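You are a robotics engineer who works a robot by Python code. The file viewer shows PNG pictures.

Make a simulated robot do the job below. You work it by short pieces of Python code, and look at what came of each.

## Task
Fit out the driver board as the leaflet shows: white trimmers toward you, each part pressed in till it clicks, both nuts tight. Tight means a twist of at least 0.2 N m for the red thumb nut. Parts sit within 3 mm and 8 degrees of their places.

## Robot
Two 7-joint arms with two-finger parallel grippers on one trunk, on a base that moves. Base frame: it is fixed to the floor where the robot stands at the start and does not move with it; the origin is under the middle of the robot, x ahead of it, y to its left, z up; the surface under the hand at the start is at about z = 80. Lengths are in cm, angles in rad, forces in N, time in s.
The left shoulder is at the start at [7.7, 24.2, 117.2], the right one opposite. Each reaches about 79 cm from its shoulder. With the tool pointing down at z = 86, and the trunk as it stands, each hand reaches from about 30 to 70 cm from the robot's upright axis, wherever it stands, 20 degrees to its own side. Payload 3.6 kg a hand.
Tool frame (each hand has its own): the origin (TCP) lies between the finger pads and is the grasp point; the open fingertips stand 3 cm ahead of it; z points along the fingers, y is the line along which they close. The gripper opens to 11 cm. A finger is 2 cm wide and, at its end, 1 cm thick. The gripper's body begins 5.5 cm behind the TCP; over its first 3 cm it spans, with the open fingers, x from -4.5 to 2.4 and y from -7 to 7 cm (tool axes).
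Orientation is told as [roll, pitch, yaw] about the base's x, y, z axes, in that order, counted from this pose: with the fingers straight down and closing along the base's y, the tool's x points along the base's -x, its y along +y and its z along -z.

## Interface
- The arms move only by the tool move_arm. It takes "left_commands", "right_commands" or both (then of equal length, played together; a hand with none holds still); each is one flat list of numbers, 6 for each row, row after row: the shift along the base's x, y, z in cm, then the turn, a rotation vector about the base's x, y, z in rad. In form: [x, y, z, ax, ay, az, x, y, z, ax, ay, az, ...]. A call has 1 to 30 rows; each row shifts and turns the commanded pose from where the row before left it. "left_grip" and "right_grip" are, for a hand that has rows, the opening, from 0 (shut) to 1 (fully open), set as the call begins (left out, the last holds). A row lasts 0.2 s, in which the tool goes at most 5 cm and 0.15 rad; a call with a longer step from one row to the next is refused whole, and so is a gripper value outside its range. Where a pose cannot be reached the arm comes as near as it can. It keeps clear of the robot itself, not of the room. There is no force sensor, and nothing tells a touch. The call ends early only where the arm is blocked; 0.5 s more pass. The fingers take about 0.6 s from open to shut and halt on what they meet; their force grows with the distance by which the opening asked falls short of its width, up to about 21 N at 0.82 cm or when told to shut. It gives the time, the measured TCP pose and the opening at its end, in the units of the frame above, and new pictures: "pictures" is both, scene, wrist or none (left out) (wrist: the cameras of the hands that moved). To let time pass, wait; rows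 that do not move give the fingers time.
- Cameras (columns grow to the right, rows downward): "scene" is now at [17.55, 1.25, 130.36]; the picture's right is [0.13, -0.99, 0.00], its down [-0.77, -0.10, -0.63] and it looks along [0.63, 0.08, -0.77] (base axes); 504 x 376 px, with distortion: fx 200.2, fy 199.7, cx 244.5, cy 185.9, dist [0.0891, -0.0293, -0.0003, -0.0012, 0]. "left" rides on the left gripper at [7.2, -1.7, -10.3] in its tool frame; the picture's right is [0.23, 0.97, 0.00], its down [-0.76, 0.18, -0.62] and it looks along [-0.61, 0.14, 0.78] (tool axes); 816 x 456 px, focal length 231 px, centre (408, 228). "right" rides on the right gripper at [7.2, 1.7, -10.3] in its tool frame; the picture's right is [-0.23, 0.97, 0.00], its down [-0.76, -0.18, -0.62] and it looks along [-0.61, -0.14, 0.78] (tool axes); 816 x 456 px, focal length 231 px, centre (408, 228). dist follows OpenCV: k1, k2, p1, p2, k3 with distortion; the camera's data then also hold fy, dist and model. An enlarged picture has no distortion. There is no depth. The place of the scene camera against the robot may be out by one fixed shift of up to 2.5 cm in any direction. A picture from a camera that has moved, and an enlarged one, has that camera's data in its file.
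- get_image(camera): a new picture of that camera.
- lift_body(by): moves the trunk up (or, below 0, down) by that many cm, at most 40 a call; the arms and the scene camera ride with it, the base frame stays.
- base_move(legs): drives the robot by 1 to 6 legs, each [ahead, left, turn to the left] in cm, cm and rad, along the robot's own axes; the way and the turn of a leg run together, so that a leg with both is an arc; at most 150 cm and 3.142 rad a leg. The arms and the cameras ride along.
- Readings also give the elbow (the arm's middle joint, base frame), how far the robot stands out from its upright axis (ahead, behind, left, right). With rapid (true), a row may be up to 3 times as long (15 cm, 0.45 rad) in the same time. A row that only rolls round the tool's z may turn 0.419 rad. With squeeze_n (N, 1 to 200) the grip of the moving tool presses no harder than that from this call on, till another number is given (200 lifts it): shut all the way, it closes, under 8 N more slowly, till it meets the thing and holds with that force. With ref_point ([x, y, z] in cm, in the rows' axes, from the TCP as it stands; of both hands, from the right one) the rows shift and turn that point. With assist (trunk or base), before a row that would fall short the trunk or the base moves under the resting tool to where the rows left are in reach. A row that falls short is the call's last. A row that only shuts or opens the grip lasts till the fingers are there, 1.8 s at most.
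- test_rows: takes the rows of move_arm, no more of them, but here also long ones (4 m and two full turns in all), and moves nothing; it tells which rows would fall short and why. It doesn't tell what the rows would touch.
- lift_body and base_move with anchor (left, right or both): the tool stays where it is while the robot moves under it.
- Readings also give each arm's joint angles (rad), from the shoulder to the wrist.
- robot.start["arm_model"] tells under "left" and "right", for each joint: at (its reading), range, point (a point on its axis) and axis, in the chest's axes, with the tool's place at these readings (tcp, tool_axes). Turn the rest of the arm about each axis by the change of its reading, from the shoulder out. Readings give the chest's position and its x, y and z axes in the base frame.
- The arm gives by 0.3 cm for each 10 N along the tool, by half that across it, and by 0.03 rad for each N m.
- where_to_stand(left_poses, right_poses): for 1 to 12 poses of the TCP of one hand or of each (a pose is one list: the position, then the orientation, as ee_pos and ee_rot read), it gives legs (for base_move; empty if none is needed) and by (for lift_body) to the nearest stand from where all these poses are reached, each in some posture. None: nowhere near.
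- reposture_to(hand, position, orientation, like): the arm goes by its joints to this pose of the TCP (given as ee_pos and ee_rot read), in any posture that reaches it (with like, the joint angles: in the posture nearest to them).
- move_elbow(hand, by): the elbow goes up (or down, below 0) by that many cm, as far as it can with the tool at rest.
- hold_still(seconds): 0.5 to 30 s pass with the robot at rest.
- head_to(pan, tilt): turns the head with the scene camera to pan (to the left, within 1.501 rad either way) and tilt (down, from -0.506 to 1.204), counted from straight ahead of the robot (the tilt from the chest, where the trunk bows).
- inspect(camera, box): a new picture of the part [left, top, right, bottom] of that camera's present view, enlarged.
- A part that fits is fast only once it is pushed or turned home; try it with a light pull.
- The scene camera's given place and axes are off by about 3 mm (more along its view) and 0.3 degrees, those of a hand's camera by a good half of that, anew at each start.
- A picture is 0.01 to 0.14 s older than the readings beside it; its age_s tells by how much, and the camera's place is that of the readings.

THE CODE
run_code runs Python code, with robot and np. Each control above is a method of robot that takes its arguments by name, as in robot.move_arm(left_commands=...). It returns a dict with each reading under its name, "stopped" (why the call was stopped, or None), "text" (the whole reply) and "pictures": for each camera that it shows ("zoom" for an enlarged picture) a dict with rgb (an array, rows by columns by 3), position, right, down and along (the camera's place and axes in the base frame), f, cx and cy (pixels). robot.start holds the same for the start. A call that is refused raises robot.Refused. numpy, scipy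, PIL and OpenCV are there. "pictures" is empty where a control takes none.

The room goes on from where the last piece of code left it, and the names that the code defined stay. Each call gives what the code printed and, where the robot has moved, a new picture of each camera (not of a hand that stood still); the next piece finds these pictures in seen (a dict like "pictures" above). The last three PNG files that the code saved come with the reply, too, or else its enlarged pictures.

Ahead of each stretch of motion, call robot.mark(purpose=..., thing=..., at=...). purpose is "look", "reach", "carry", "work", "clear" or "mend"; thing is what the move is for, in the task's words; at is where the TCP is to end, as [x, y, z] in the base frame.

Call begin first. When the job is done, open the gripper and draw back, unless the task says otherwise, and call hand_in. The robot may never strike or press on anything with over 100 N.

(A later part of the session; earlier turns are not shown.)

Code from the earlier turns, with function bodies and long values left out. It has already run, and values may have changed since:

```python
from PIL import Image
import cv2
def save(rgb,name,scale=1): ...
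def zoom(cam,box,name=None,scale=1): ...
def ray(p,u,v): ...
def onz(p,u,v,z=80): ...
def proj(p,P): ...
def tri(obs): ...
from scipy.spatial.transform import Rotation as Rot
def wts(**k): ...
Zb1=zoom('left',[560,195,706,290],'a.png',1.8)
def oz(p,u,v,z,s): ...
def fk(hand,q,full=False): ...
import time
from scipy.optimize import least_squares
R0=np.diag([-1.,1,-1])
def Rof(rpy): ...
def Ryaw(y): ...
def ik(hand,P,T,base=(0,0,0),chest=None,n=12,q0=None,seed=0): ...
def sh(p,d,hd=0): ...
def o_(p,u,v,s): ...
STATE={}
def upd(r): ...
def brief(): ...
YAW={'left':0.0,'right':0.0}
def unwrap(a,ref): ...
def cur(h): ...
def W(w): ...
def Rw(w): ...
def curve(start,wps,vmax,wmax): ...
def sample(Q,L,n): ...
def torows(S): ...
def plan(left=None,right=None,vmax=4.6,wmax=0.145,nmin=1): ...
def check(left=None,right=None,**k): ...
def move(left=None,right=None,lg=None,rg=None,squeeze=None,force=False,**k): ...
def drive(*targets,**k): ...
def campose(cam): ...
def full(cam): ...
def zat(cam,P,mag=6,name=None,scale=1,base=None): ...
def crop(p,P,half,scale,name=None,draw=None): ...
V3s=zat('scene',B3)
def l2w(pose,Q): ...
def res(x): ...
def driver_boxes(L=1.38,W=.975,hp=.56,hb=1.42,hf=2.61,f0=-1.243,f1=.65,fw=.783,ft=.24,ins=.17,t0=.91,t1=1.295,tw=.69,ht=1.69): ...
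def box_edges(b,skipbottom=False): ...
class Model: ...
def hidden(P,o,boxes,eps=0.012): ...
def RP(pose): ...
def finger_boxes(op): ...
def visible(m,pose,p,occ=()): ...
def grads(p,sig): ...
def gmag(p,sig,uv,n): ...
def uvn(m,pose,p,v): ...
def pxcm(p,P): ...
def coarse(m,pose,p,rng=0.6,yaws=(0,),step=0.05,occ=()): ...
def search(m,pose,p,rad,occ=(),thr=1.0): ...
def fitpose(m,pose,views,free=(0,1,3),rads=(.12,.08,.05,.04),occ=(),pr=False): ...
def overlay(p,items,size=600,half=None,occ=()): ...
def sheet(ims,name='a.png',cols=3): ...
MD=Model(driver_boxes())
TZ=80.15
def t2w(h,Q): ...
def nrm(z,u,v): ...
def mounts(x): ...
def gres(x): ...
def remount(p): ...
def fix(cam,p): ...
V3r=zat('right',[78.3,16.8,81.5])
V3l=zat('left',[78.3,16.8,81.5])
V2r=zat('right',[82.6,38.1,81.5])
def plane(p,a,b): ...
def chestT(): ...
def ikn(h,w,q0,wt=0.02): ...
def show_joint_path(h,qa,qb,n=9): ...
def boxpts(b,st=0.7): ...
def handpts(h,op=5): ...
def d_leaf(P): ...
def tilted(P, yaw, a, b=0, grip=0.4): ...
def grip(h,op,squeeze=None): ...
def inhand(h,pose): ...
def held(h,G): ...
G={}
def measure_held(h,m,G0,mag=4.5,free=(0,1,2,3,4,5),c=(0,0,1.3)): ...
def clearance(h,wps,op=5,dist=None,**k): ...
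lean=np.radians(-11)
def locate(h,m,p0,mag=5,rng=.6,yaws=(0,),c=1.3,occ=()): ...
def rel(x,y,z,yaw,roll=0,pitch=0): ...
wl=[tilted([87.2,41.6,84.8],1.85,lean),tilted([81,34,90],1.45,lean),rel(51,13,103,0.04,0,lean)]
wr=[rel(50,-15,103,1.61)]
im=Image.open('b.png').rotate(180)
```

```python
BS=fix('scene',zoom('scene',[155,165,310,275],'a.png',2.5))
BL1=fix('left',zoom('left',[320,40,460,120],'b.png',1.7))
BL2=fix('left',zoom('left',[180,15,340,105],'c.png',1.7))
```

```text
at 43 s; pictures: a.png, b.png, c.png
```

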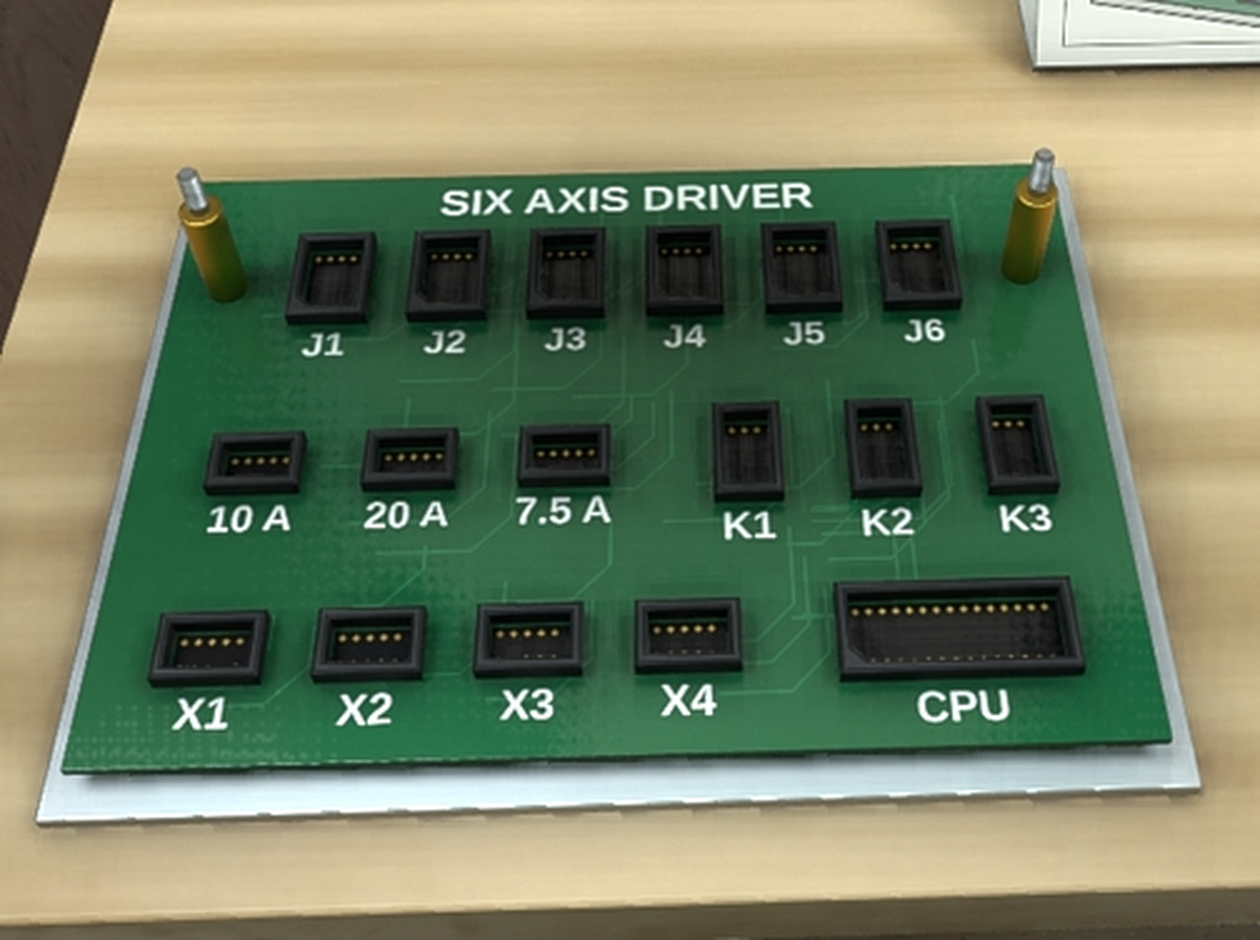

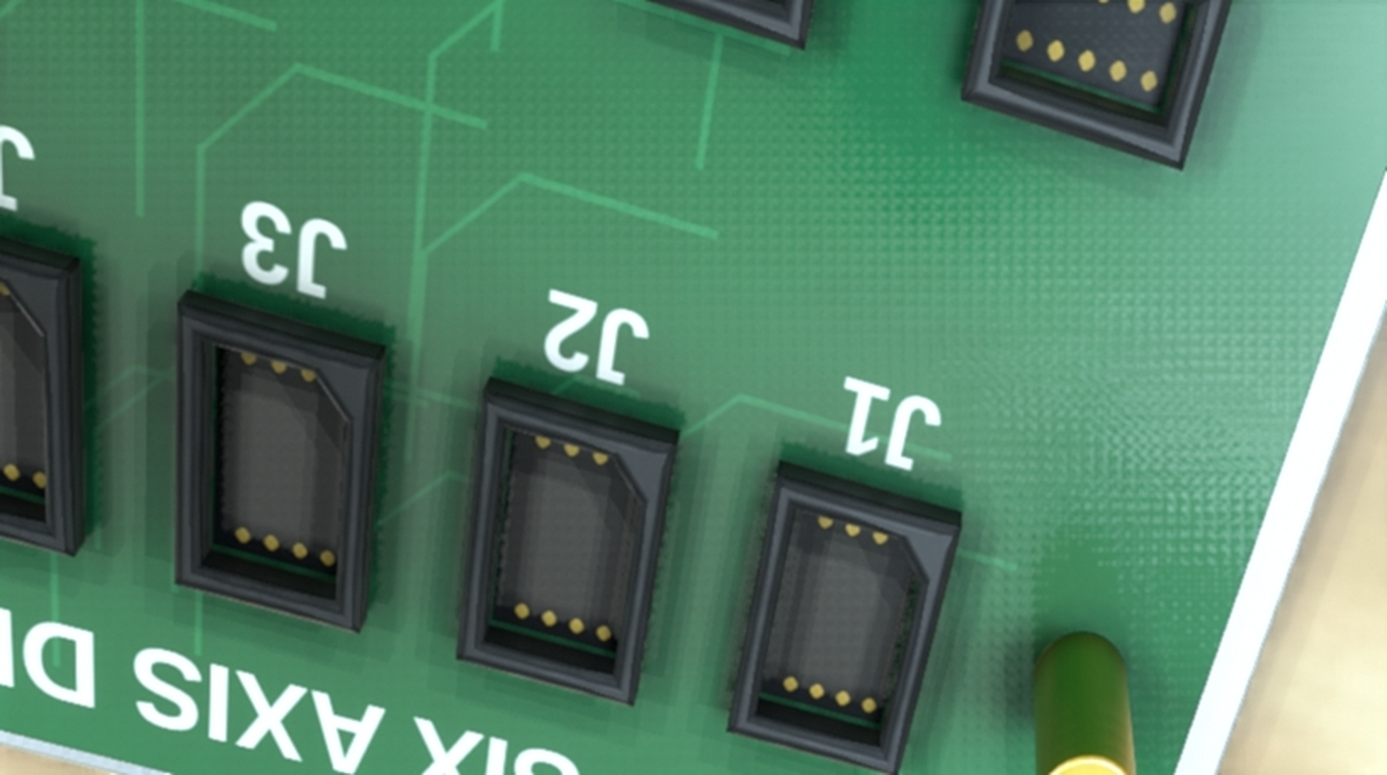

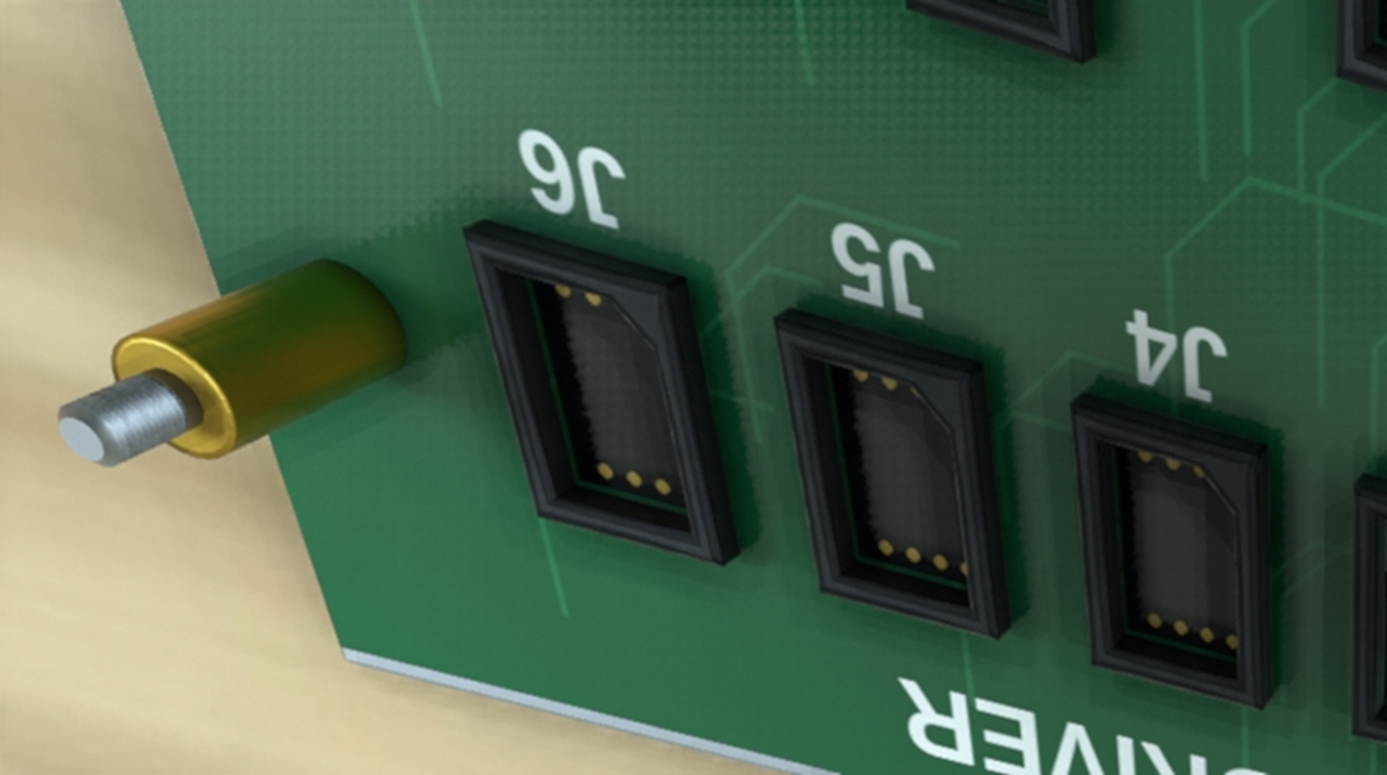

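```python
BP0=dict(jp=3.47,ja=1.5,jb=1.1,h=.6,fx=-6.4,f1=9.5,fp=4.2,fa=.8,fb=1.25,k1=-3.6,kp=3.75,ka=1.4,kb=.85,xx=-11.8,x1=9.3,xp=3.95,xa=.85,xb=1.3,cy=-9.3,ca=1.15,cb=2.9,py=11.9,ph=3.4,sh=4.8,pf=-14.8,pb=4.2,pw=13.3)
def sockets(d):
    S={}
    for i in range(6): S['J%d'%(i+1)]=(0,(2.5-i)*d['jp'],d['ja'],d['jb'])
    for i in range(3): S['F%d'%(i+1)]=(d['fx'],d['f1']-i*d['fp'],d['fa'],d['fb']); S['K%d'%(i+1)]=(d['fx'],d['k1']-i*d['kp'],d['ka'],d['kb'])
    for i in range(4): S['X%d'%(i+1)]=(d['xx'],d['x1']-i*d['xp'],d['xa'],d['xb'])
    S['CPU']=(d['xx'],d['cy'],d['ca'],d['cb']); return S
def corner(d,n,sx,sy,top):
    x,y,a,b=sockets(d)[n]; return (x+sx*a,y+sy*b,d['h']*top)
OB=[]
for n,q in dict(J1=[(297,233),(376,232),(287,324),(368,322)],J6=[(877,220),(949,219),(882,310),(962,308)],F1=[(212,434),(305,431),(205,494),(300,492)],F2=[(365,429),(458,427),(361,491),(457,489)],F3=[(520,425),(610,423),(517,487),(610,485)],K1=[(712,402),(778,401),(714,502),(785,500)],K2=[(846,399),(911,398),(851,498),(922,496)],K3=[(976,396),(1042,395),(988,494),(1059,492)],X1=[(158,613),(269,610),(148,686),(263,684)],X4=[(635,600),(740,597),(635,673),(744,671)],CPU=[(834,583),(1070,575),(838,680),(1084,674)]).items():
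    for (sx,sy,t),uv in zip([(1,1,1),(1,-1,1),(-1,1,0),(-1,-1,0)],q): OB.append((0,BS,2.5,(n,sx,sy,t),uv))
for e,uv in [('pf,pw,0',(61,770)),('pf,-pw,0',(1171,740)),('pb,-pw,0',(1056,164)),('0,py,sh',(187,174)),('0,py,ph',(200,208)),('0,-py,sh',(1044,154)),('0,-py,ph',(1038,188))]: OB.append((0,BS,2.5,e,uv))
for p,dd in ((BL1,dict(J1=[(780,462),(962,510),(728,731),(893,773)],J2=[(489,379),(679,429),(458,658),(633,705)],J3=[(188,290),(385,346),(175,583),(360,631)])),(BL2,dict(J6=[(484,220),(686,275),(538,515),(723,564)],J5=[(789,309),(982,363),(820,590),(997,637)],J4=[(1083,394),(1268,443),(1092,663),(1262,708)]))):
    for n,q in dd.items():
        for c_,uv in zip([(-1,-1,0),(-1,1,0),(1,-1,1),(1,1,1)],q): OB.append((1,p,1.7,(n,*c_),uv))
OB+=[(1,BL1,1.7,('F1',1,-1,1),(962,99)),(1,BL1,1.7,('F1',1,1,1),(1181,169)),(1,BL2,1.7,('J6',-1,-1,1),(463,228)),(1,BL2,1.7,('J6',1,1,0),(740,554)),(1,BL2,1.7,'pb,-pw,0',(342,648)),(1,BL2,1.7,'0,-py,sh',(80,440)),(1,BL2,1.7,'0,-py,ph',(172,397))]
for e,uv in [('pf,-pw,0',(398,146)),('pf,pw,0',(1326,314)),('pb,pw,0',(742,772)),('0,-py,sh',(197,712)),(('CPU',-1,-1,0),(428,219)),(('CPU',1,-1,0),(364,293)),(('CPU',1,1,1),(586,341)),(('CPU',-1,1,1),(658,267)),(('X1',-1,1,1),(1218,378)),(('X1',1,1,1),(1162,428)),(('K3',1,-1,0),(218,456)),(('F1',-1,1,1),(1021,521))]: OB.append((2,Zb1,1.8,e,uv))
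bn=list(BP0)
def pert(p,x):
    q=dict(p); R=Rot.from_rotvec(x[3:]).as_matrix(); q['position']=p['position']+x[:3]
    for k in('right','down','along'): q[k]=R@p[k]
    return q
def res(x):
    d=dict(zip(bn,x[4:4+len(bn)])); o=x[4+len(bn):].reshape(3,6); out=[]
    for k,p,s,e,(u,v) in OB:
        Q=eval(e,{},d) if isinstance(e,str) else corner(d,*e)
        out+=list((proj(pert(p,o[k]),l2w(x[:4],Q))[0]-[(u+.5)/s-.5,(v+.5)/s-.5])/(0.6 if k==0 else 1.2))
    return np.r_[out,(o/np.array([[.4]*3+[.005]*3,[.08]*3+[.002]*3,[.2]*3+[.003]*3])).ravel()]
s=least_squares(res,np.r_[60.6,101.8,81.5,.04,list(BP0.values()),np.zeros(18)])
BP=dict(zip(bn,s.x[4:4+len(bn)].tolist())); BOARD=s.x[:4].copy()
print(BOARD,{k:round(v,3) for k,v in BP.items()},s.x[-18:],np.std(s.fun),np.abs(s.fun).max())
```

```text
[ 60.533 101.655  81.629   0.033] {'jp': 3.495, 'ja': 1.528, 'jb': 1.135, 'h': 0.509, 'fx': -6.364, 'f1': 9.999, 'fp': 4.184, 'fa': 0.822, 'fb': 1.253, 'k1': -3.372, 'kp': 3.685, 'ka': 1.423, 'kb': 0.934, 'xx': -11.756, 'x1': 10.325, 'xp': 4.001, 'xa': 0.862, 'xb': 1.383, 'cy': -8.433, 'ca': 1.204, 'cb': 3.046, 'py': 11.885, 'ph': 3.528, 'sh': 5.059, 'pf': -14.658, 'pb': 4.238, 'pw': 13.409} [ 0.262 -0.222  0.097 -0.     0.     0.006  0.017  0.001 -0.005 -0.    -0.001  0.001 -0.173  0.048  0.008  0.003  0.003 -0.002] 0.8270214435521278 4.016320122743764
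at 43 s; pictures: none, as the robot has not moved
```

```python
def board_model(d,step=.1):
    bx=[(x-a,x+a,y-b,y+b,0,d['h']) for x,y,a,b in sockets(d).values()]
    ed=[]
    for b in bx: ed+=box_edges(b)
    c=[(d['pf'],-d['pw'],0),(d['pf'],d['pw'],0),(d['pb'],d['pw'],0),(d['pb'],-d['pw'],0)]
    ed+=[(c[1],c[2]),(c[2],c[3]),(c[3],c[0])]
    bx=bx+[(-.55,.55,s*d['py']-.55,s*d['py']+.55,0,d['ph']) for s in(1,-1)]+[(-.3,.3,s*d['py']-.3,s*d['py']+.3,0,d['sh']) for s in(1,-1)]
    return bx,ed
def drv_model(d):
    bx=driver_boxes(**d); ed=[]
    for i,b in enumerate(bx):
        if i==1:
            k=.45; ed+=[((b[0],b[2],0),(b[1]-k,b[2],0)),((b[0],b[3],0),(b[1],b[3],0)),((b[0],b[2],0),(b[0],b[3],0)),((b[1],b[2]+k,0),(b[1],b[3],0))]
        else: ed+=box_edges(b,skipbottom=i>=2)
    return bx,ed
def fitparams(builder,d,names,groups,rads=(.08,.05,.04,.03),step=.1,prior=.1,free=(0,1,2,3),sd=None):
    d=dict(d); d0=dict(d); m=Model(*builder(d),step=step); poses=[W(g[0]) for g in groups]; p0=[p.copy() for p in poses]; free=list(free); nf=len(free)
    for rad in rads:
        m.boxes=np.array(builder(d)[0]); m.set(builder(d)[1])
        M=[[search(m,po,p,rad,g[2] if len(g)>2 else ()) for p in g[1]] for po,g in zip(poses,groups)]
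        def f(x):
            dd=dict(d); dd.update(zip(names,x[:len(names)])); m.set(builder(dd)[1]); out=[]
            for j,(po,g) in enumerate(zip(poses,groups)):
                po=po.copy(); po[free]=x[len(names)+nf*j:][:nf]; R,t=RP(po)
                out+=[((proj(p,m.P[vi]@R.T+t)-uv)*n).sum(1)*w for p,(vi,uv,n,w) in zip(g[1],M[j])]
                if sd is not None: out.append((po[2:3]-p0[j][2])/sd)
            out.append(np.array([(dd[k]-d0[k])/prior for k in names])); return np.concatenate(out)
        s=least_squares(f,np.r_[[d[k] for k in names],np.concatenate([p[free] for p in poses])],loss='soft_l1',f_scale=.6,x_scale=.01,max_nfev=15)
        d.update(zip(names,s.x[:len(names)].tolist()))
        for j,po in enumerate(poses): po[free]=s.x[len(names)+nf*j:][:nf]
    print('med px %.2f n %d'%(np.median(np.abs(s.fun)),len(s.fun)),{k:round(d[k],3) for k in names})
    for po in poses: print('  ',po)
    return d,poses
MB=Model(*board_model(BP),step=.1)
def sock(n,B=None,top=1):
    B=W(BOARD if B is None else B); x,y,a,b=sockets(BP)[n]; R,t=RP(B); return R@[x,y,BP['h']*top]+t
t0=time.time()
Fs=full('scene'); Fl=full('left'); Fr=full('right')
VS=[zat('scene',l2w(BOARD,q)[0],6,base=Fs) for q in [(0,6,0),(0,-6,0),(-9,6,0),(-9,-6,0)]]
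VL=[zat('left',l2w(BOARD,q)[0],6,base=Fl) for q in [(0,6,0),(0,-1,0),(0,-7,0),(-6,7,0),(-6,-2,0)]]
VR=[zat('right',l2w(BOARD,q)[0],6,base=Fr) for q in [(0,2,0),(-12,-6,0),(-10,0,0)]]
occR=[(MD.boxes,held('right',G['right']))]
ps=fitpose(MB,coarse(MB,BOARD,VS[0],.6),VS,pr=True); pl=fitpose(MB,BOARD,VL,pr=True); pr_=fitpose(MB,coarse(MB,BOARD,VR[1],.5,occ=occR),VR,pr=True,occ=occR)
print(time.time()-t0)
nm=[k for k in BP if k not in('py','ph','sh','pf')]
BP2,poses=fitparams(board_model,BP,nm,[(pl,VL),(ps,VS),(pr_,VR,occR)],free=(0,1,2,3,4,5),sd=.002)
print(time.time()-t0)
MB=Model(*board_model(BP2),step=.1)
def ov_full(p,items,occ=(),scale=1):
    im=(255*(p['rgb']/255.)**0.6).astype(np.uint8); im=cv2.resize(im,None,fx=scale,fy=scale,interpolation=cv2.INTER_CUBIC)
    for j,(m,po) in enumerate(items):
        v=visible(m,po,p,list(occ)+[(m2.boxes,p2) for i,(m2,p2) in enumerate(items) if i!=j]); uv,_=uvn(m,po,p,v)
        for a in ((uv+.5)*scale-.5): cv2.circle(im,(int(round(a[0]*8)),int(round(a[1]*8))),6,[(255,0,0),(255,255,0),(0,255,255)][j%3],-1,cv2.LINE_AA,3)
    return im
sheet([ov_full(VL[0],[(MB,poses[0])]),ov_full(VR[1],[(MB,poses[2])],occR)],'a.png',2)
```

```text
fit [60.213, 101.734, 81.629, 0.028, 0.0, 0.0] n 6263 med px 0.51
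  fit [60.491, 101.649, 81.629, 0.032, 0.0, 0.0] n 3292 med px 0.72
  fit [60.573, 101.719, 81.629, 0.033, 0.0, 0.0] n 1872 med px 0.63
13.482511281967163
med px 0.26 n 11494 {'jp': 3.479, 'ja': 1.518, 'jb': 1.129, 'h': 0.569, 'fx': -6.351, 'f1': 9.935, 'fp': 4.168, 'fa': 0.824, 'fb': 1.236, 'k1': -3.368, 'kp': 3.682, 'ka': 1.421, 'kb': 0.936, 'xx': -11.741, 'x1': 10.242, 'xp': 3.971, 'xa': 0.855, 'xb': 1.334, 'cy': -8.444, 'ca': 1.201, 'cb': 3.03, 'pb': 4.232, 'pw': 13.38}
   [ 60.444 101.683  81.715   0.031  -0.      0.003]
   [ 60.188 101.735  81.614   0.028   0.     -0.   ]
   [ 60.566 101.705  81.63    0.031   0.008   0.   ]
18.121532917022705
at 43 s; pictures: a.png
```

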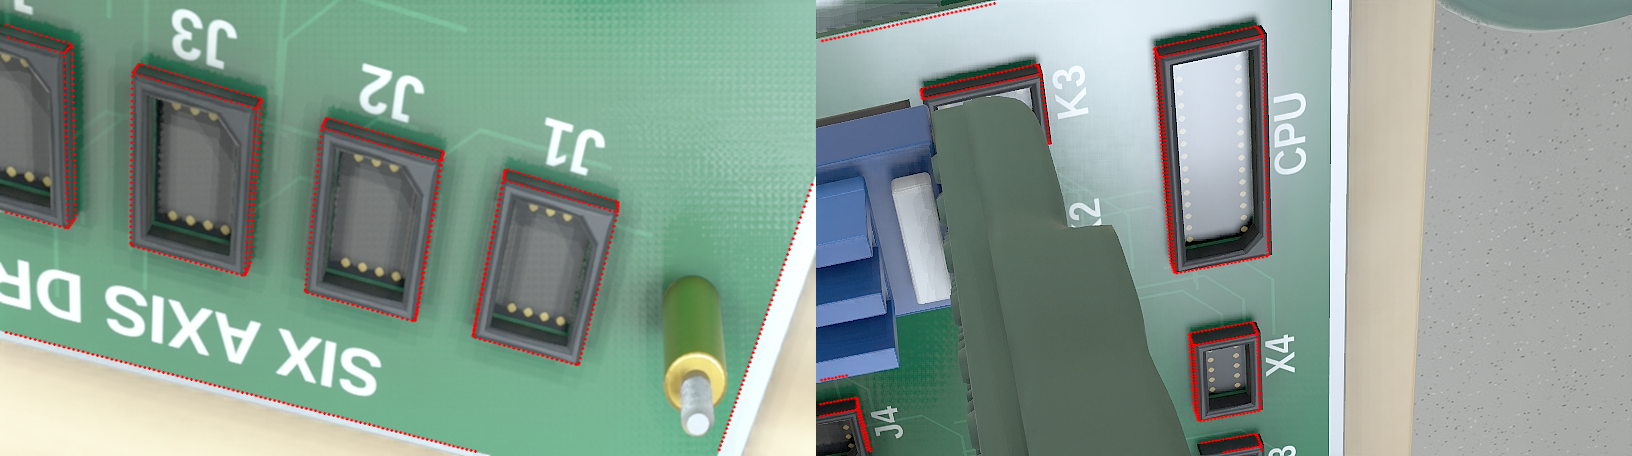

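```python
BP=BP2; BOARD=np.array([60.5,101.69,81.67,0.031])
DP=dict(L=1.38,W=.975,hp=.56,hb=1.42,hf=2.61,f0=-1.243,f1=.65,fw=.783,ft=.24,ins=.17,t0=.91,t1=1.295,tw=.69,ht=1.69)
gl,Vhl,pol=measure_held('left',MD,G['left'],5); gr,Vhr,por=measure_held('right',MD,G['right'],5)
pa=fitpose(MD,[78.49,16.85,TZ,-1.32],[V3r]); pb=fitpose(MD,[78.545,16.92,TZ,-1.32],[V3l]); pc=fitpose(MD,[82.968,38.165,TZ,-1.119],[V2r]); pd=fitpose(MD,[77.96,16.91,TZ,-1.329],[V3s])
DP,poses=fitparams(drv_model,DP,[k for k in DP if k!='L'],[(pol,[Vhl]),(por,[Vhr]),(pa,[V3r]),(pb,[V3l]),(pc,[V2r]),(pd,[V3s])],step=.06,free=(0,1,2,3,4,5))
MD=Model(*drv_model(DP))
G['left']=inhand('left',poses[0]); G['right']=inhand('right',poses[1]); print(G)
sheet([overlay(Vhl,[(MD,poses[0])],500),overlay(Vhr,[(MD,poses[1])],500),overlay(V3l,[(MD,poses[3])],500)])
```

```text
held left t [ 0.295 -0.018  3.944] was [ 0.281 -0.025  3.951] drot [-0.002  0.013  0.001] axes u [ 0.976 -0.001 -0.216] z [-0.216  0.003 -0.976] open 1.92
 held right t [ 0.03  -0.005  3.71 ] was [ 0.027 -0.023  3.697] drot [-0.006  0.005 -0.007] axes u [-0.001  1.     0.006] z [-0.009  0.006 -1.   ] open 2.71
med px 0.27 n 3434 {'W': 0.979, 'hp': 0.593, 'hb': 1.447, 'hf': 2.662, 'f0': -1.229, 'f1': 0.642, 'fw': 0.79, 'ft': 0.251, 'ins': 0.191, 't0': 0.898, 't1': 1.293, 'tw': 0.695, 'ht': 1.74}
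   [ 58.607 110.881  98.825  -3.094  -0.     -0.015]
   [57.196 82.69  99.126 -3.097 -0.001 -0.004]
   [78.494 16.849 80.238 -1.323  0.009 -0.002]
   [78.451 17.003 80.256 -1.321 -0.003 -0.008]
   [82.962 38.126 80.15  -1.117 -0.    -0.004]
   [77.919 16.908 80.149 -1.33   0.001 -0.007]
{'right': (array([[ 0.002,  1.   , -0.002],
       [ 1.   , -0.002, -0.003],
       [-0.003, -0.002, -1.   ]]), array([0.03 , 0.021, 3.734])), 'left': (array([[ 0.979,  0.001, -0.203],
       [ 0.001, -1.   ,  0.003],
       [-0.203, -0.003, -0.979]]), array([ 0.268, -0.015,  4.027]))}
at 43 s; pictures: a.png
```

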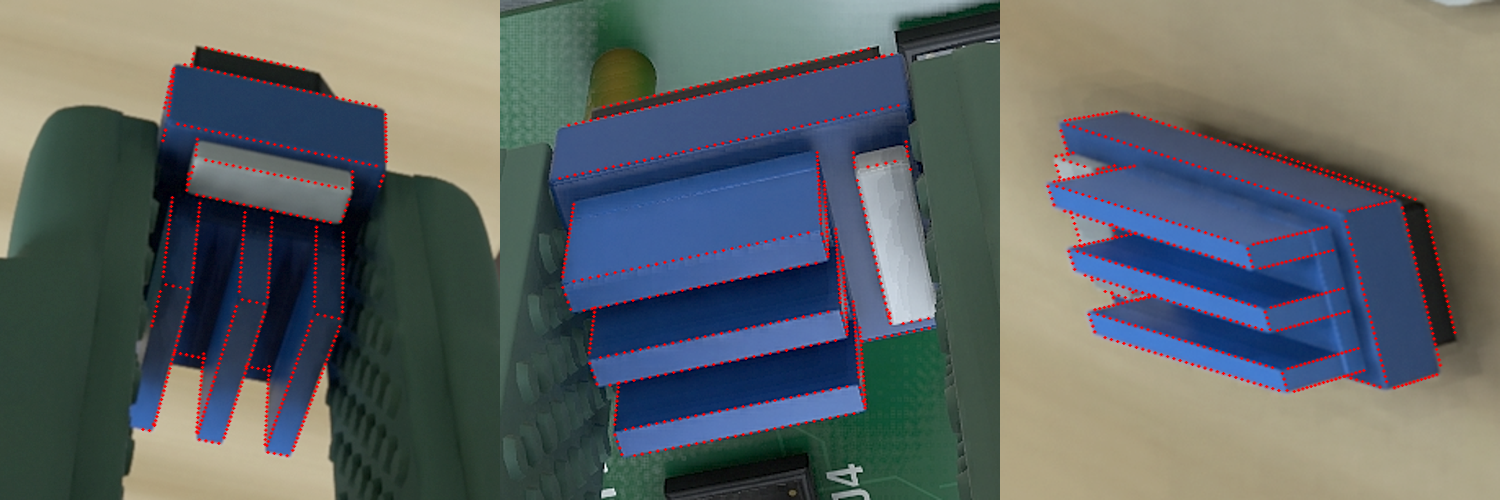

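```python
def toolfor(h,pose,g=None,ref=None):
    g=g or G[h]; R,t=RP(pose); tR=R@g[0].T; tp=t-tR@g[1]; e=Rot.from_matrix(tR@R0.T).as_euler('xyz')
    return np.array([*tp,unwrap(e[2],cur(h)[3] if ref is None else ref),e[0],e[1]])
PLACED={}
def occ_placed(B):
    out=[]
    for n,(m,dy) in PLACED.items():
        out.append((m.boxes,[*(sock(n,B,1)-[0,0,.6]),B[3]+dy]))
    return out
def see_board(h,n,extra=(),B0=None,free=(0,1,2,3,4,5),rng=.3,mag=3.2):
    B0=W(BOARD if B0 is None else B0); F=full(h); occ=occ_placed(B0)+list(extra)
    V0=zat(h,sock(n,B0),4,base=F); Vs=[V0]
    v=visible(MB,B0,F,occ); uv=proj(F,MB.P[v]@RP(B0)[0].T+B0[:3]); Pw=MB.P[v]@RP(B0)[0].T+B0[:3]
    left=np.ones(len(uv),bool); c0=proj(F,sock(n,B0))[0]; left&=~((np.abs(uv-c0)<[102,57]).all(1))
    hw=np.array([816,456])/mag/2
    for k in range(3):
        if left.sum()<60: break
        cand=np.where(left)[0][::7]; cnt=[((np.abs(uv[left]-uv[i])<hw).all(1)).sum() for i in cand]; i=cand[int(np.argmax(cnt))]
        Vs.append(zat(h,Pw[i],mag,base=F)); left&=~((np.abs(uv-np.clip(uv[i],hw,[816,456]-hw))<hw).all(1))
    Vb=max(Vs,key=lambda p:visible(MB,B0,p,occ).sum())
    B=coarse(MB,B0,Vb,rng,occ=occ); B=fitpose(MB,B,Vs,free=(0,1,2,3),rads=(.12,.08),occ=occ)
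    B=fitpose(MB,B,Vs,free=free,rads=(.06,.04,.03),occ=occ,pr=True)
    return B,Vs,occ
def gap(h,n,m,dyaw,show='a.png',pfree=(0,1,2,3,4,5),c=(0,0,1.3),mag=4.5):
    g,V,po=measure_held(h,m,G[h],mag,free=pfree,c=c)
    B,Vs,occ=see_board(h,n,[(m.boxes,po)])
    s=sock(n,B); e=s-po[:3]; dy=unwrap(B[3]+dyaw-po[3],0)
    RB=RP(B)[0]; tilt=Rot.from_matrix(RB@Rot.from_euler('z',dyaw).as_matrix()@RP(po)[0].T).as_rotvec()
    print(' socket top - plug bottom',e,'turn',tilt)
    if show: sheet([ov_full(Vs[0],[(m,po),(MB,B)],occ_placed(B),1.5)],show)
    return dict(g=g,po=po,B=B,e=e,tilt=tilt,V=Vs)
wh=toolfor('left',[*(sock('J2')+[0,0,.5]),BOARD[3]+np.pi]); print(wh)
robot.mark(purpose='carry',thing='blue driver to J2',at=wh[:3].tolist())
r=move(left=[wh+[0,0,4,0,0,0],wh],vmax=3.5); brief()
M=gap('left','J2',MD,np.pi)
```

```text
[ 59.782 106.892  86.736   0.032   0.003  -0.205]
check 6 rows: every row is in reach
t 44.8 base [7.22, 97.17, 0.0] chest [16.89, 96.9, 107.46] pitch 0.268 out [55.9, 31.8, 43.4, 45.9]
  left [59.78, 106.99, 86.83] [0.002, -0.206, 0.033] open 1.92 q [1.937, 0.518, -1.742, 1.888, 1.915, -1.672, 1.932] elb [47.01, 134.2, 109.41]
  right [57.22, 82.74, 102.87] [0.001, -0.001, 1.613] open 2.71 q [2.251, 0.606, -1.628, 1.775, 2.635, -2.063, 0.258] elb [43.55, 57.46, 117.96]
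 held left t [ 0.296 -0.028  4.009] was [ 0.268 -0.015  4.027] drot [0.005 0.009 0.001] axes u [ 0.977  0.003 -0.212] z [-0.212  0.008 -0.977] open 1.92
  fit [60.415, 101.721, 81.738, 0.032, -0.002, 0.002] n 2367 med px 0.59
 socket top - plug bottom [-0.06  -0.049 -0.546] turn [ 0.004 -0.006  0.001]
at 45 s; pictures: scene, left, a.png
```

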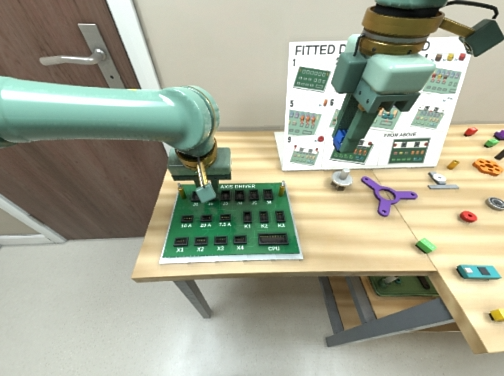

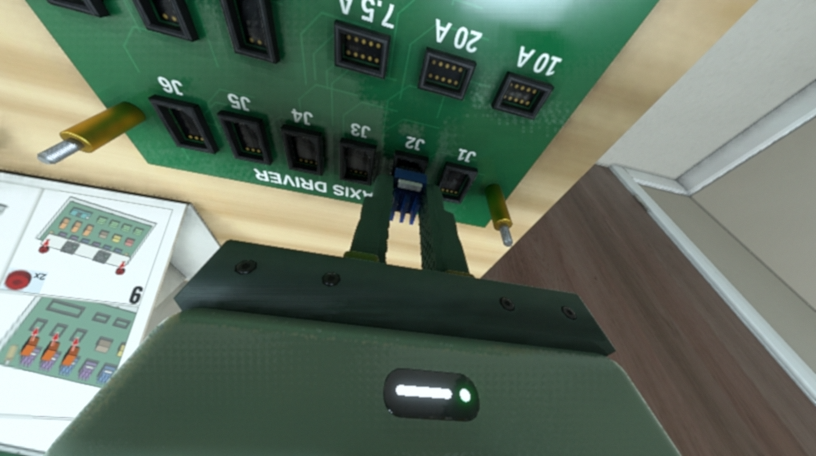

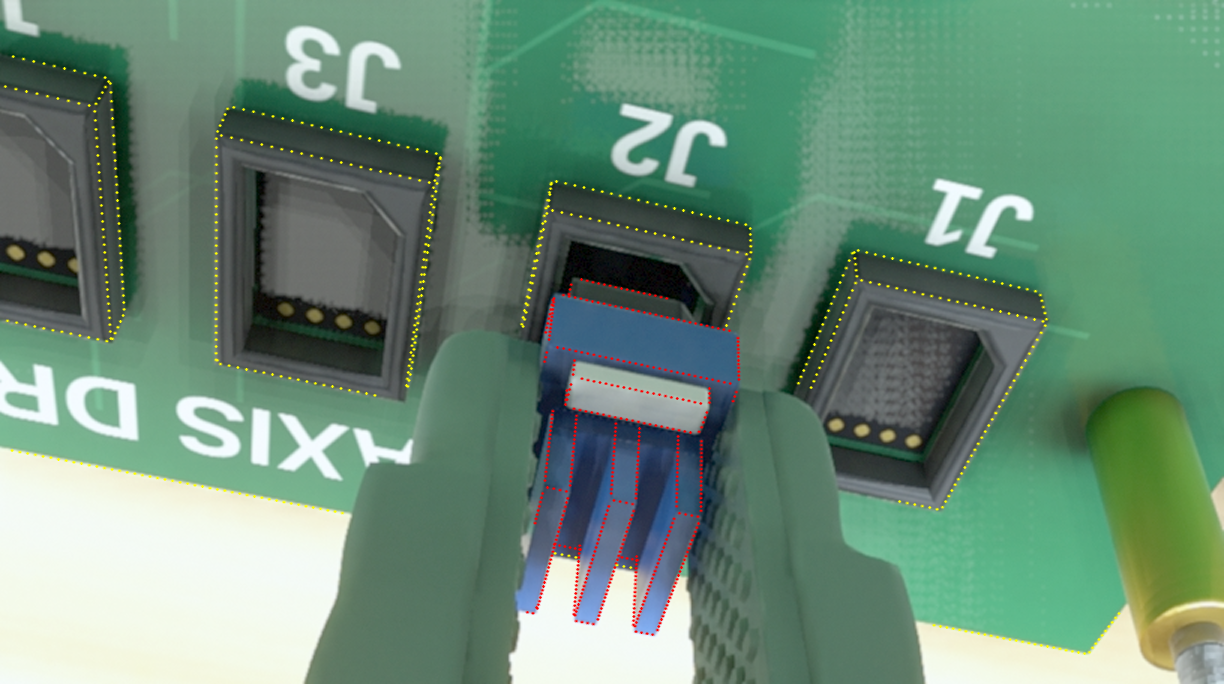

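```python
def rows(h,rw,**k):
    rw=np.array([list(r_)+[0]*(6-len(r_)) for r_ in rw],float)
    r=upd(robot.move_arm(**{h+'_commands':rw.ravel().tolist()},**k)); YAW[h]+=rw[:,5].sum()
    odd=[l for l in r['text'].split('\n') if any(w in l for w in('short','block','reach','stopp','back'))]
    if odd: print('!!',odd)
    return r
e=M['e']
robot.mark(purpose='work',thing='blue driver into J2',at=(cur('left')[:3]+e-[0,0,.6]).tolist())
r=rows('left',[[e[0],e[1],-.25],[0,0,e[2]+.25],[0,0,-.3],[0,0,-.3]]); brief()
M2=gap('left','J2',MD,np.pi)
```

```text
t 45.9 base [7.22, 97.18, 0.0] chest [16.66, 96.92, 107.6] pitch 0.267 out [55.8, 31.8, 43.4, 45.9]
  left [59.78, 106.95, 86.12] [0.0, -0.21, 0.034] open 1.92 q [1.922, 0.517, -1.749, 1.89, 1.887, -1.662, 1.937] elb [47.03, 134.05, 109.15]
  right [57.15, 82.73, 102.93] [-0.001, -0.001, 1.613] open 2.71 q [2.25, 0.606, -1.628, 1.775, 2.634, -2.063, 0.258] elb [43.55, 57.46, 117.96]
 held left t [ 0.285 -0.033  3.993] was [ 0.268 -0.015  4.027] drot [ 0.006 -0.002  0.002] axes u [ 0.98   0.004 -0.201] z [-0.201  0.009 -0.98 ] open 1.92
  fit [60.511, 101.743, 81.709, 0.032, -0.003, 0.004] n 2257 med px 0.72
 socket top - plug bottom [0.011 0.025 0.107] turn [0.005 0.011 0.002]
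at 46 s; pictures: scene, left, a.png
```

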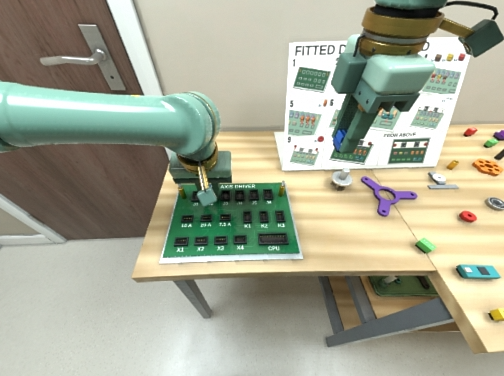

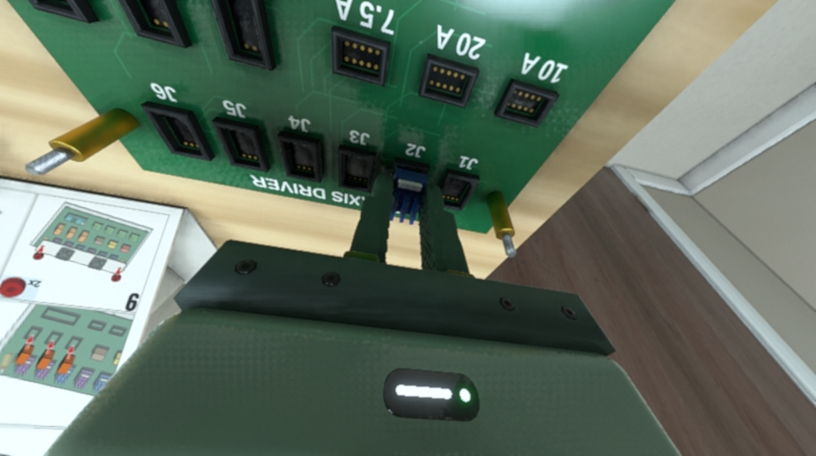

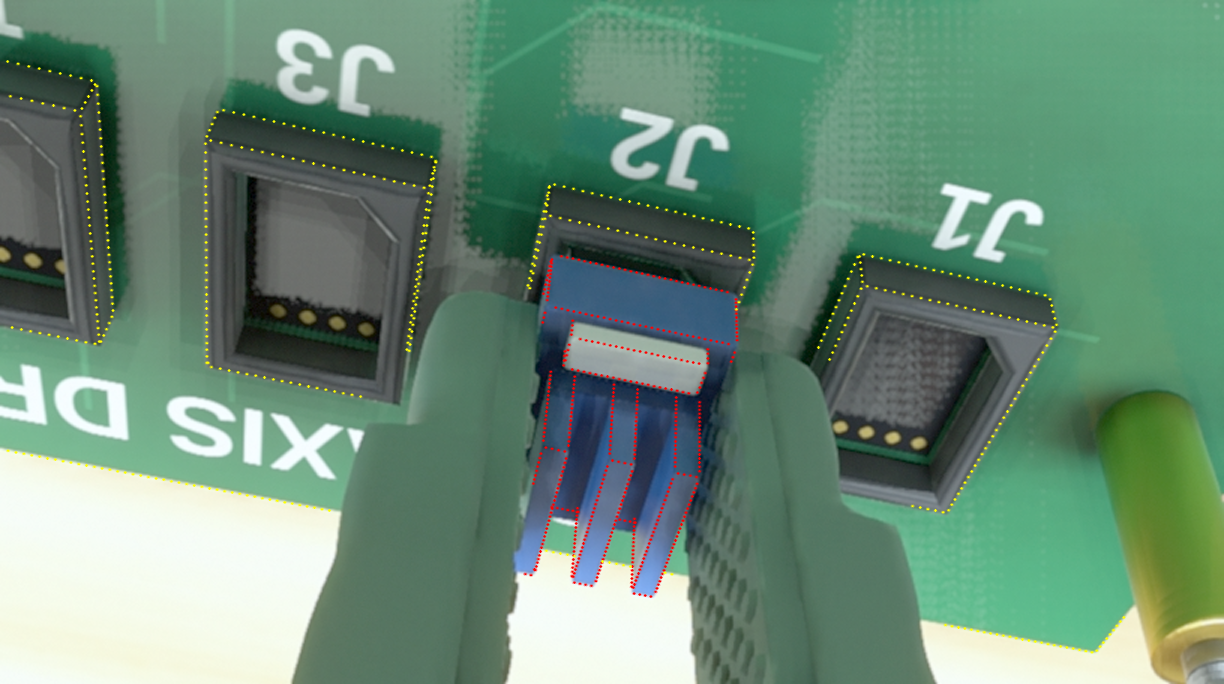

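```python
r=rows('left',[[0,0,-.2],[0,0,-.2]]); brief()
M3=gap('left','J2',MD,np.pi)
```

```text
t 46.4 base [7.22, 97.18, 0.0] chest [16.66, 96.92, 107.59] pitch 0.267 out [55.8, 31.8, 43.4, 45.9]
  left [59.75, 106.91, 85.79] [-0.001, -0.21, 0.034] open 1.92 q [1.915, 0.517, -1.751, 1.89, 1.878, -1.658, 1.937] elb [46.96, 134.13, 108.58]
  right [57.15, 82.74, 102.92] [-0.001, -0.001, 1.613] open 2.71 q [2.25, 0.606, -1.628, 1.775, 2.634, -2.063, 0.258] elb [43.55, 57.46, 117.96]
 held left t [ 0.308 -0.033  3.979] was [ 0.268 -0.015  4.027] drot [0.007 0.004 0.002] axes u [ 0.978  0.004 -0.207] z [-0.207  0.009 -0.978] open 1.92
  fit [60.494, 101.703, 81.723, 0.032, -0.004, 0.004] n 2197 med px 0.72
 socket top - plug bottom [0.05  0.03  0.439] turn [0.006 0.005 0.002]
at 46 s; pictures: scene, left, a.png
```

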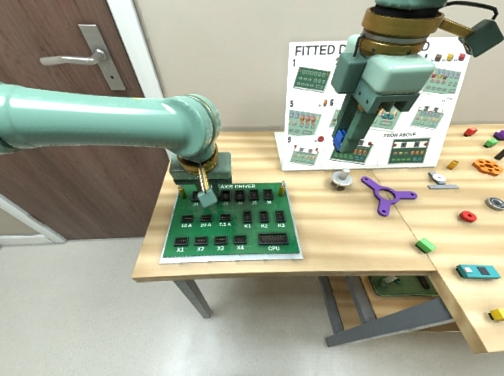

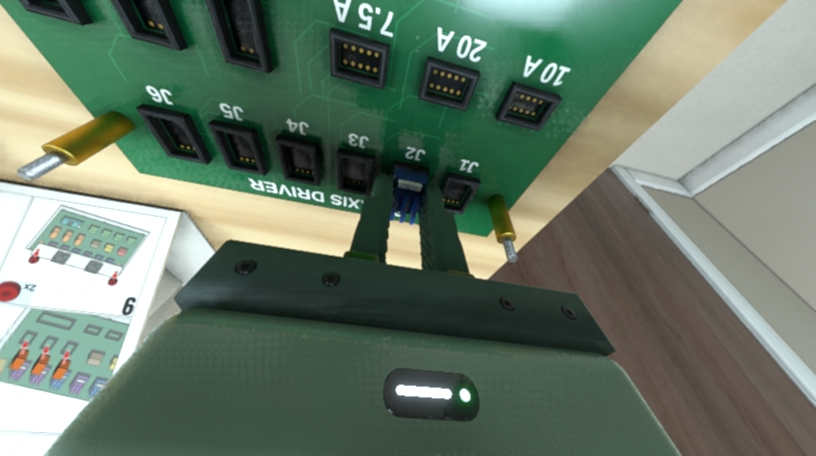

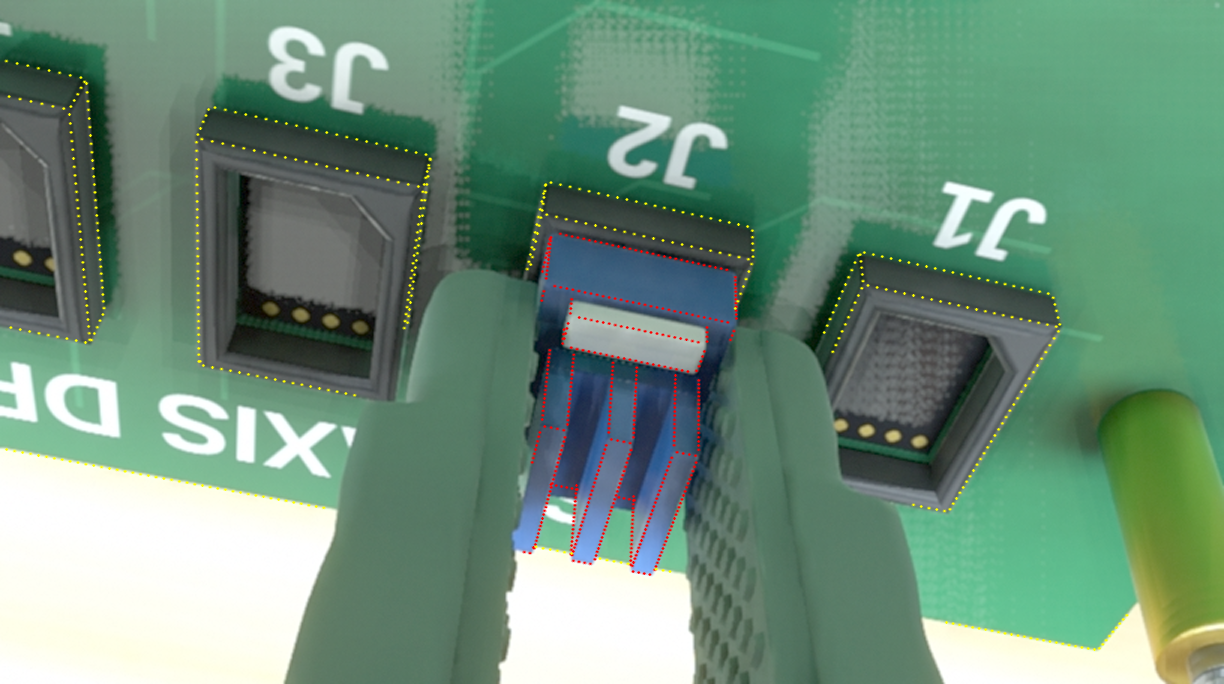

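```python
r=rows('left',[[0,0,-.2],[0,0,-.2]]); brief()
M4=gap('left','J2',MD,np.pi)
```

```text
t 47.0 base [7.22, 97.18, 0.0] chest [16.71, 96.97, 107.69] pitch 0.266 out [55.8, 31.8, 43.4, 45.9]
  left [59.75, 106.91, 85.77] [0.0, -0.211, 0.035] open 1.9 q [1.911, 0.515, -1.751, 1.885, 1.876, -1.656, 1.934] elb [46.96, 134.13, 108.58]
  right [57.01, 82.69, 102.98] [-0.001, -0.001, 1.613] open 2.71 q [2.25, 0.606, -1.628, 1.775, 2.634, -2.061, 0.258] elb [43.55, 57.46, 117.96]
 held left t [ 0.304 -0.032  3.981] was [ 0.268 -0.015  4.027] drot [0.007 0.005 0.002] axes u [ 0.978  0.005 -0.208] z [-0.208  0.009 -0.978] open 1.9
  fit [60.499, 101.709, 81.71, 0.033, -0.003, 0.003] n 2134 med px 0.71
 socket top - plug bottom [0.042 0.03  0.453] turn [0.006 0.005 0.002]
at 47 s; pictures: scene, a.png
```

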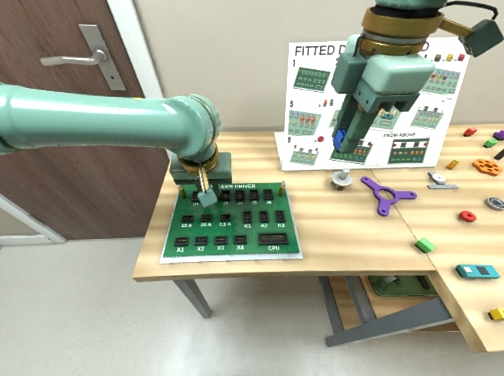

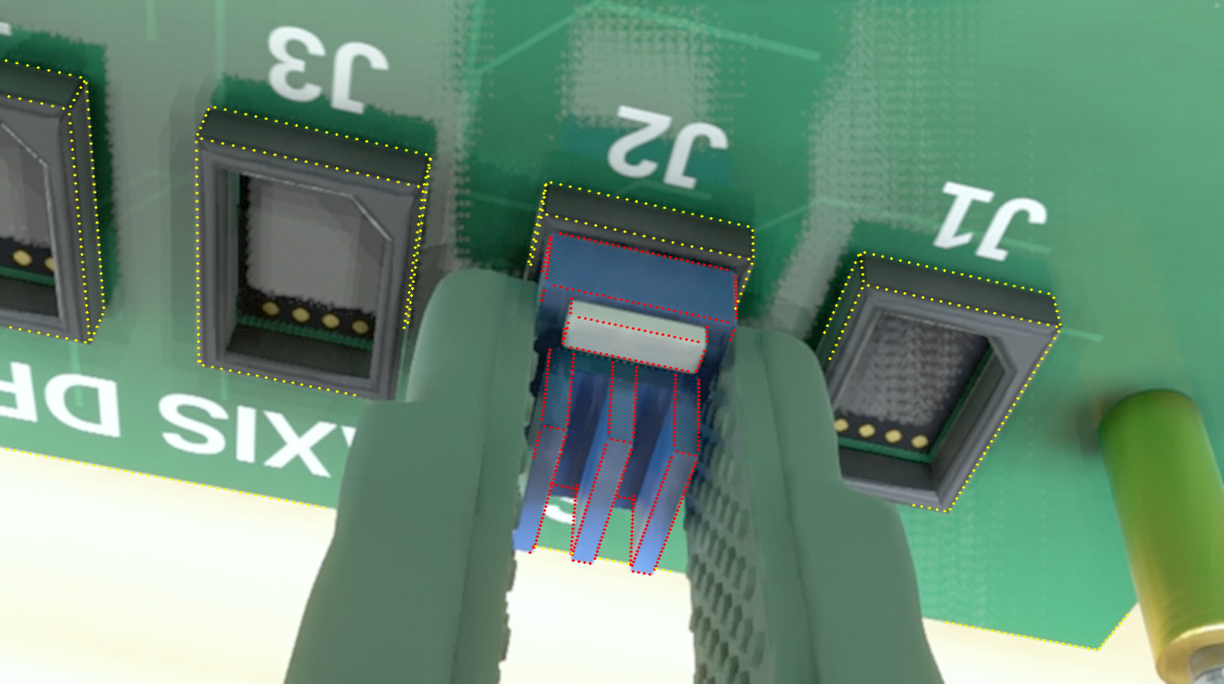

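```python
robot.mark(purpose='work',thing='light pull on blue driver in J2',at=(cur('left')[:3]).tolist())
r=rows('left',[[0,0,.45],[0,0,.45],[0,0,.25]]); brief()
M5=gap('left','J2',MD,np.pi)
```

```text
t 47.9 base [7.23, 97.17, 0.0] chest [16.76, 96.95, 107.45] pitch 0.269 out [55.9, 31.8, 43.4, 45.9]
  left [59.78, 106.92, 85.78] [-0.001, -0.203, 0.033] open 1.91 q [1.918, 0.517, -1.751, 1.89, 1.887, -1.658, 1.936] elb [47.38, 133.8, 108.82]
  right [57.18, 82.67, 102.89] [0.001, -0.001, 1.613] open 2.71 q [2.253, 0.606, -1.628, 1.775, 2.637, -2.063, 0.258] elb [43.55, 57.46, 117.96]
 held left t [ 0.281 -0.03   3.968] was [ 0.268 -0.015  4.027] drot [ 0.005 -0.002  0.003] axes u [ 0.98   0.005 -0.201] z [-0.201  0.007 -0.98 ] open 1.91
  fit [60.488, 101.707, 81.724, 0.031, -0.004, 0.003] n 2226 med px 0.72
 socket top - plug bottom [0.022 0.022 0.437] turn [0.004 0.004 0.004]
at 48 s; pictures: scene, a.png
```

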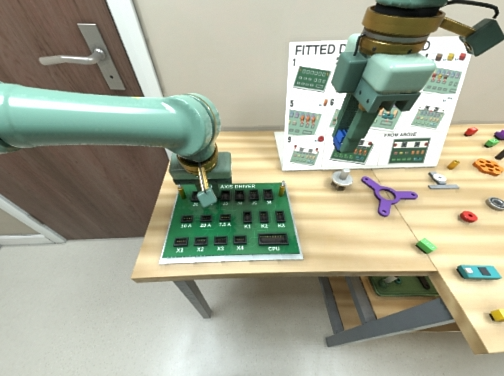

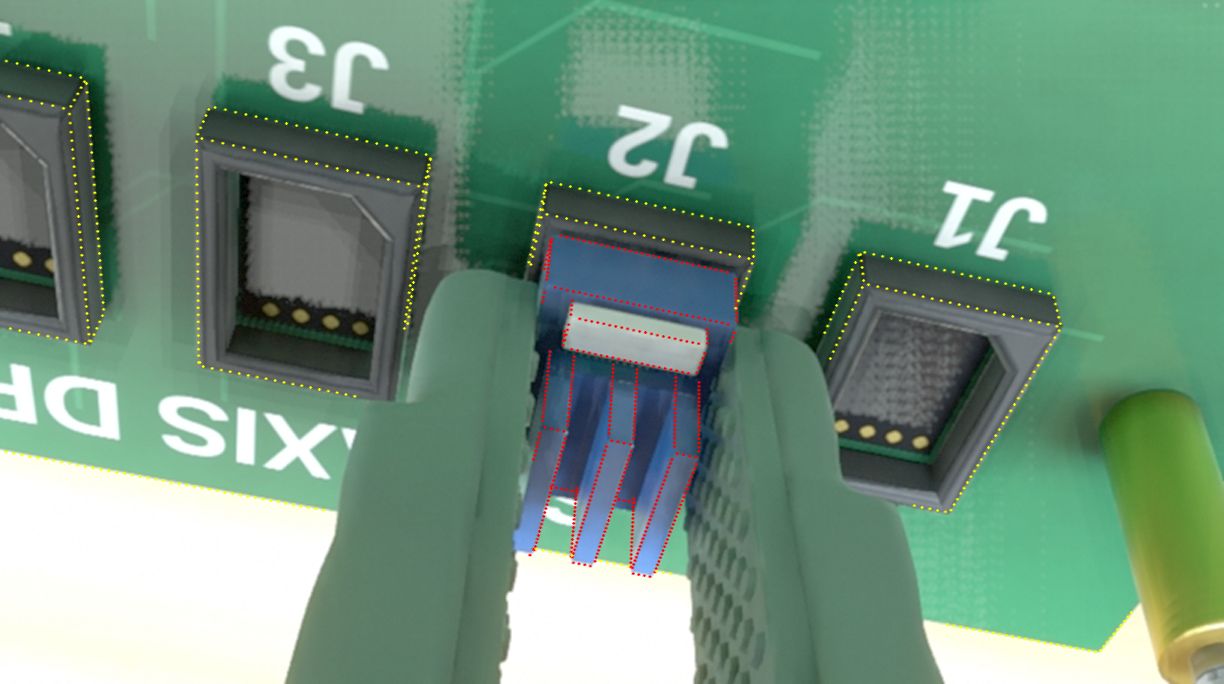

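```python
def occ_placed(B):
    return [(m.boxes,[*(sock(n,B,1)-[0,0,.5]),B[3]+dy]) for n,(m,dy) in PLACED.items()]
PLACED['J2']=(MD,np.pi); BOARD=np.array([60.5,101.7,81.7,0.0315])
robot.mark(purpose='clear',thing='blue driver in J2',at=[55,119,101])
grip('left',2.8)
c=cur('left'); wl=[c+[0,0,3.5,0,0,0],(55,119,101,0.1)]
wh=toolfor('right',[*(sock('J4')+[0,0,.5]),BOARD[3]+np.pi]); print(wh)
robot.mark(purpose='carry',thing='blue driver to J4',at=wh[:3].tolist())
r=move(left=wl,right=[wh+[-.5,-3,6,0,0,0],wh+[0,0,2,0,0,0],wh],vmax=3.5); brief()
M=gap('right','J4',MD,np.pi)
```

```text
[60.562 99.985 86.503  1.6   -0.003 -0.002]
check 9 rows: every row is in reach
t 50.7 base [7.22, 97.17, 0.0] chest [16.78, 97.04, 107.62] pitch 0.269 out [58.9, 31.8, 52.7, 30.5]
  left [55.05, 119.02, 100.84] [0.001, -0.003, 0.098] open 2.77 q [2.307, 0.862, -1.731, 1.955, 2.588, -2.012, 1.848] elb [38.92, 142.79, 116.8]
  right [60.41, 99.94, 86.68] [-0.005, 0.003, 1.606] open 2.71 q [1.883, 0.082, -1.677, 1.393, 2.182, -1.784, 0.253] elb [49.99, 73.04, 108.28]
 held right t [0.045 0.014 3.715] was [0.03  0.021 3.734] drot [0.004 0.002 0.002] axes u [0.    1.    0.001] z [-0.003  0.001 -1.   ] open 2.71
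  fit [60.517, 101.56, 81.805, 0.033, 0.0, -0.006] n 2512 med px 0.58
 socket top - plug bottom [ 0.155 -0.063 -0.591] turn [ 0.006 -0.    -0.002]
at 51 s; pictures: scene, right, left, a.png
```

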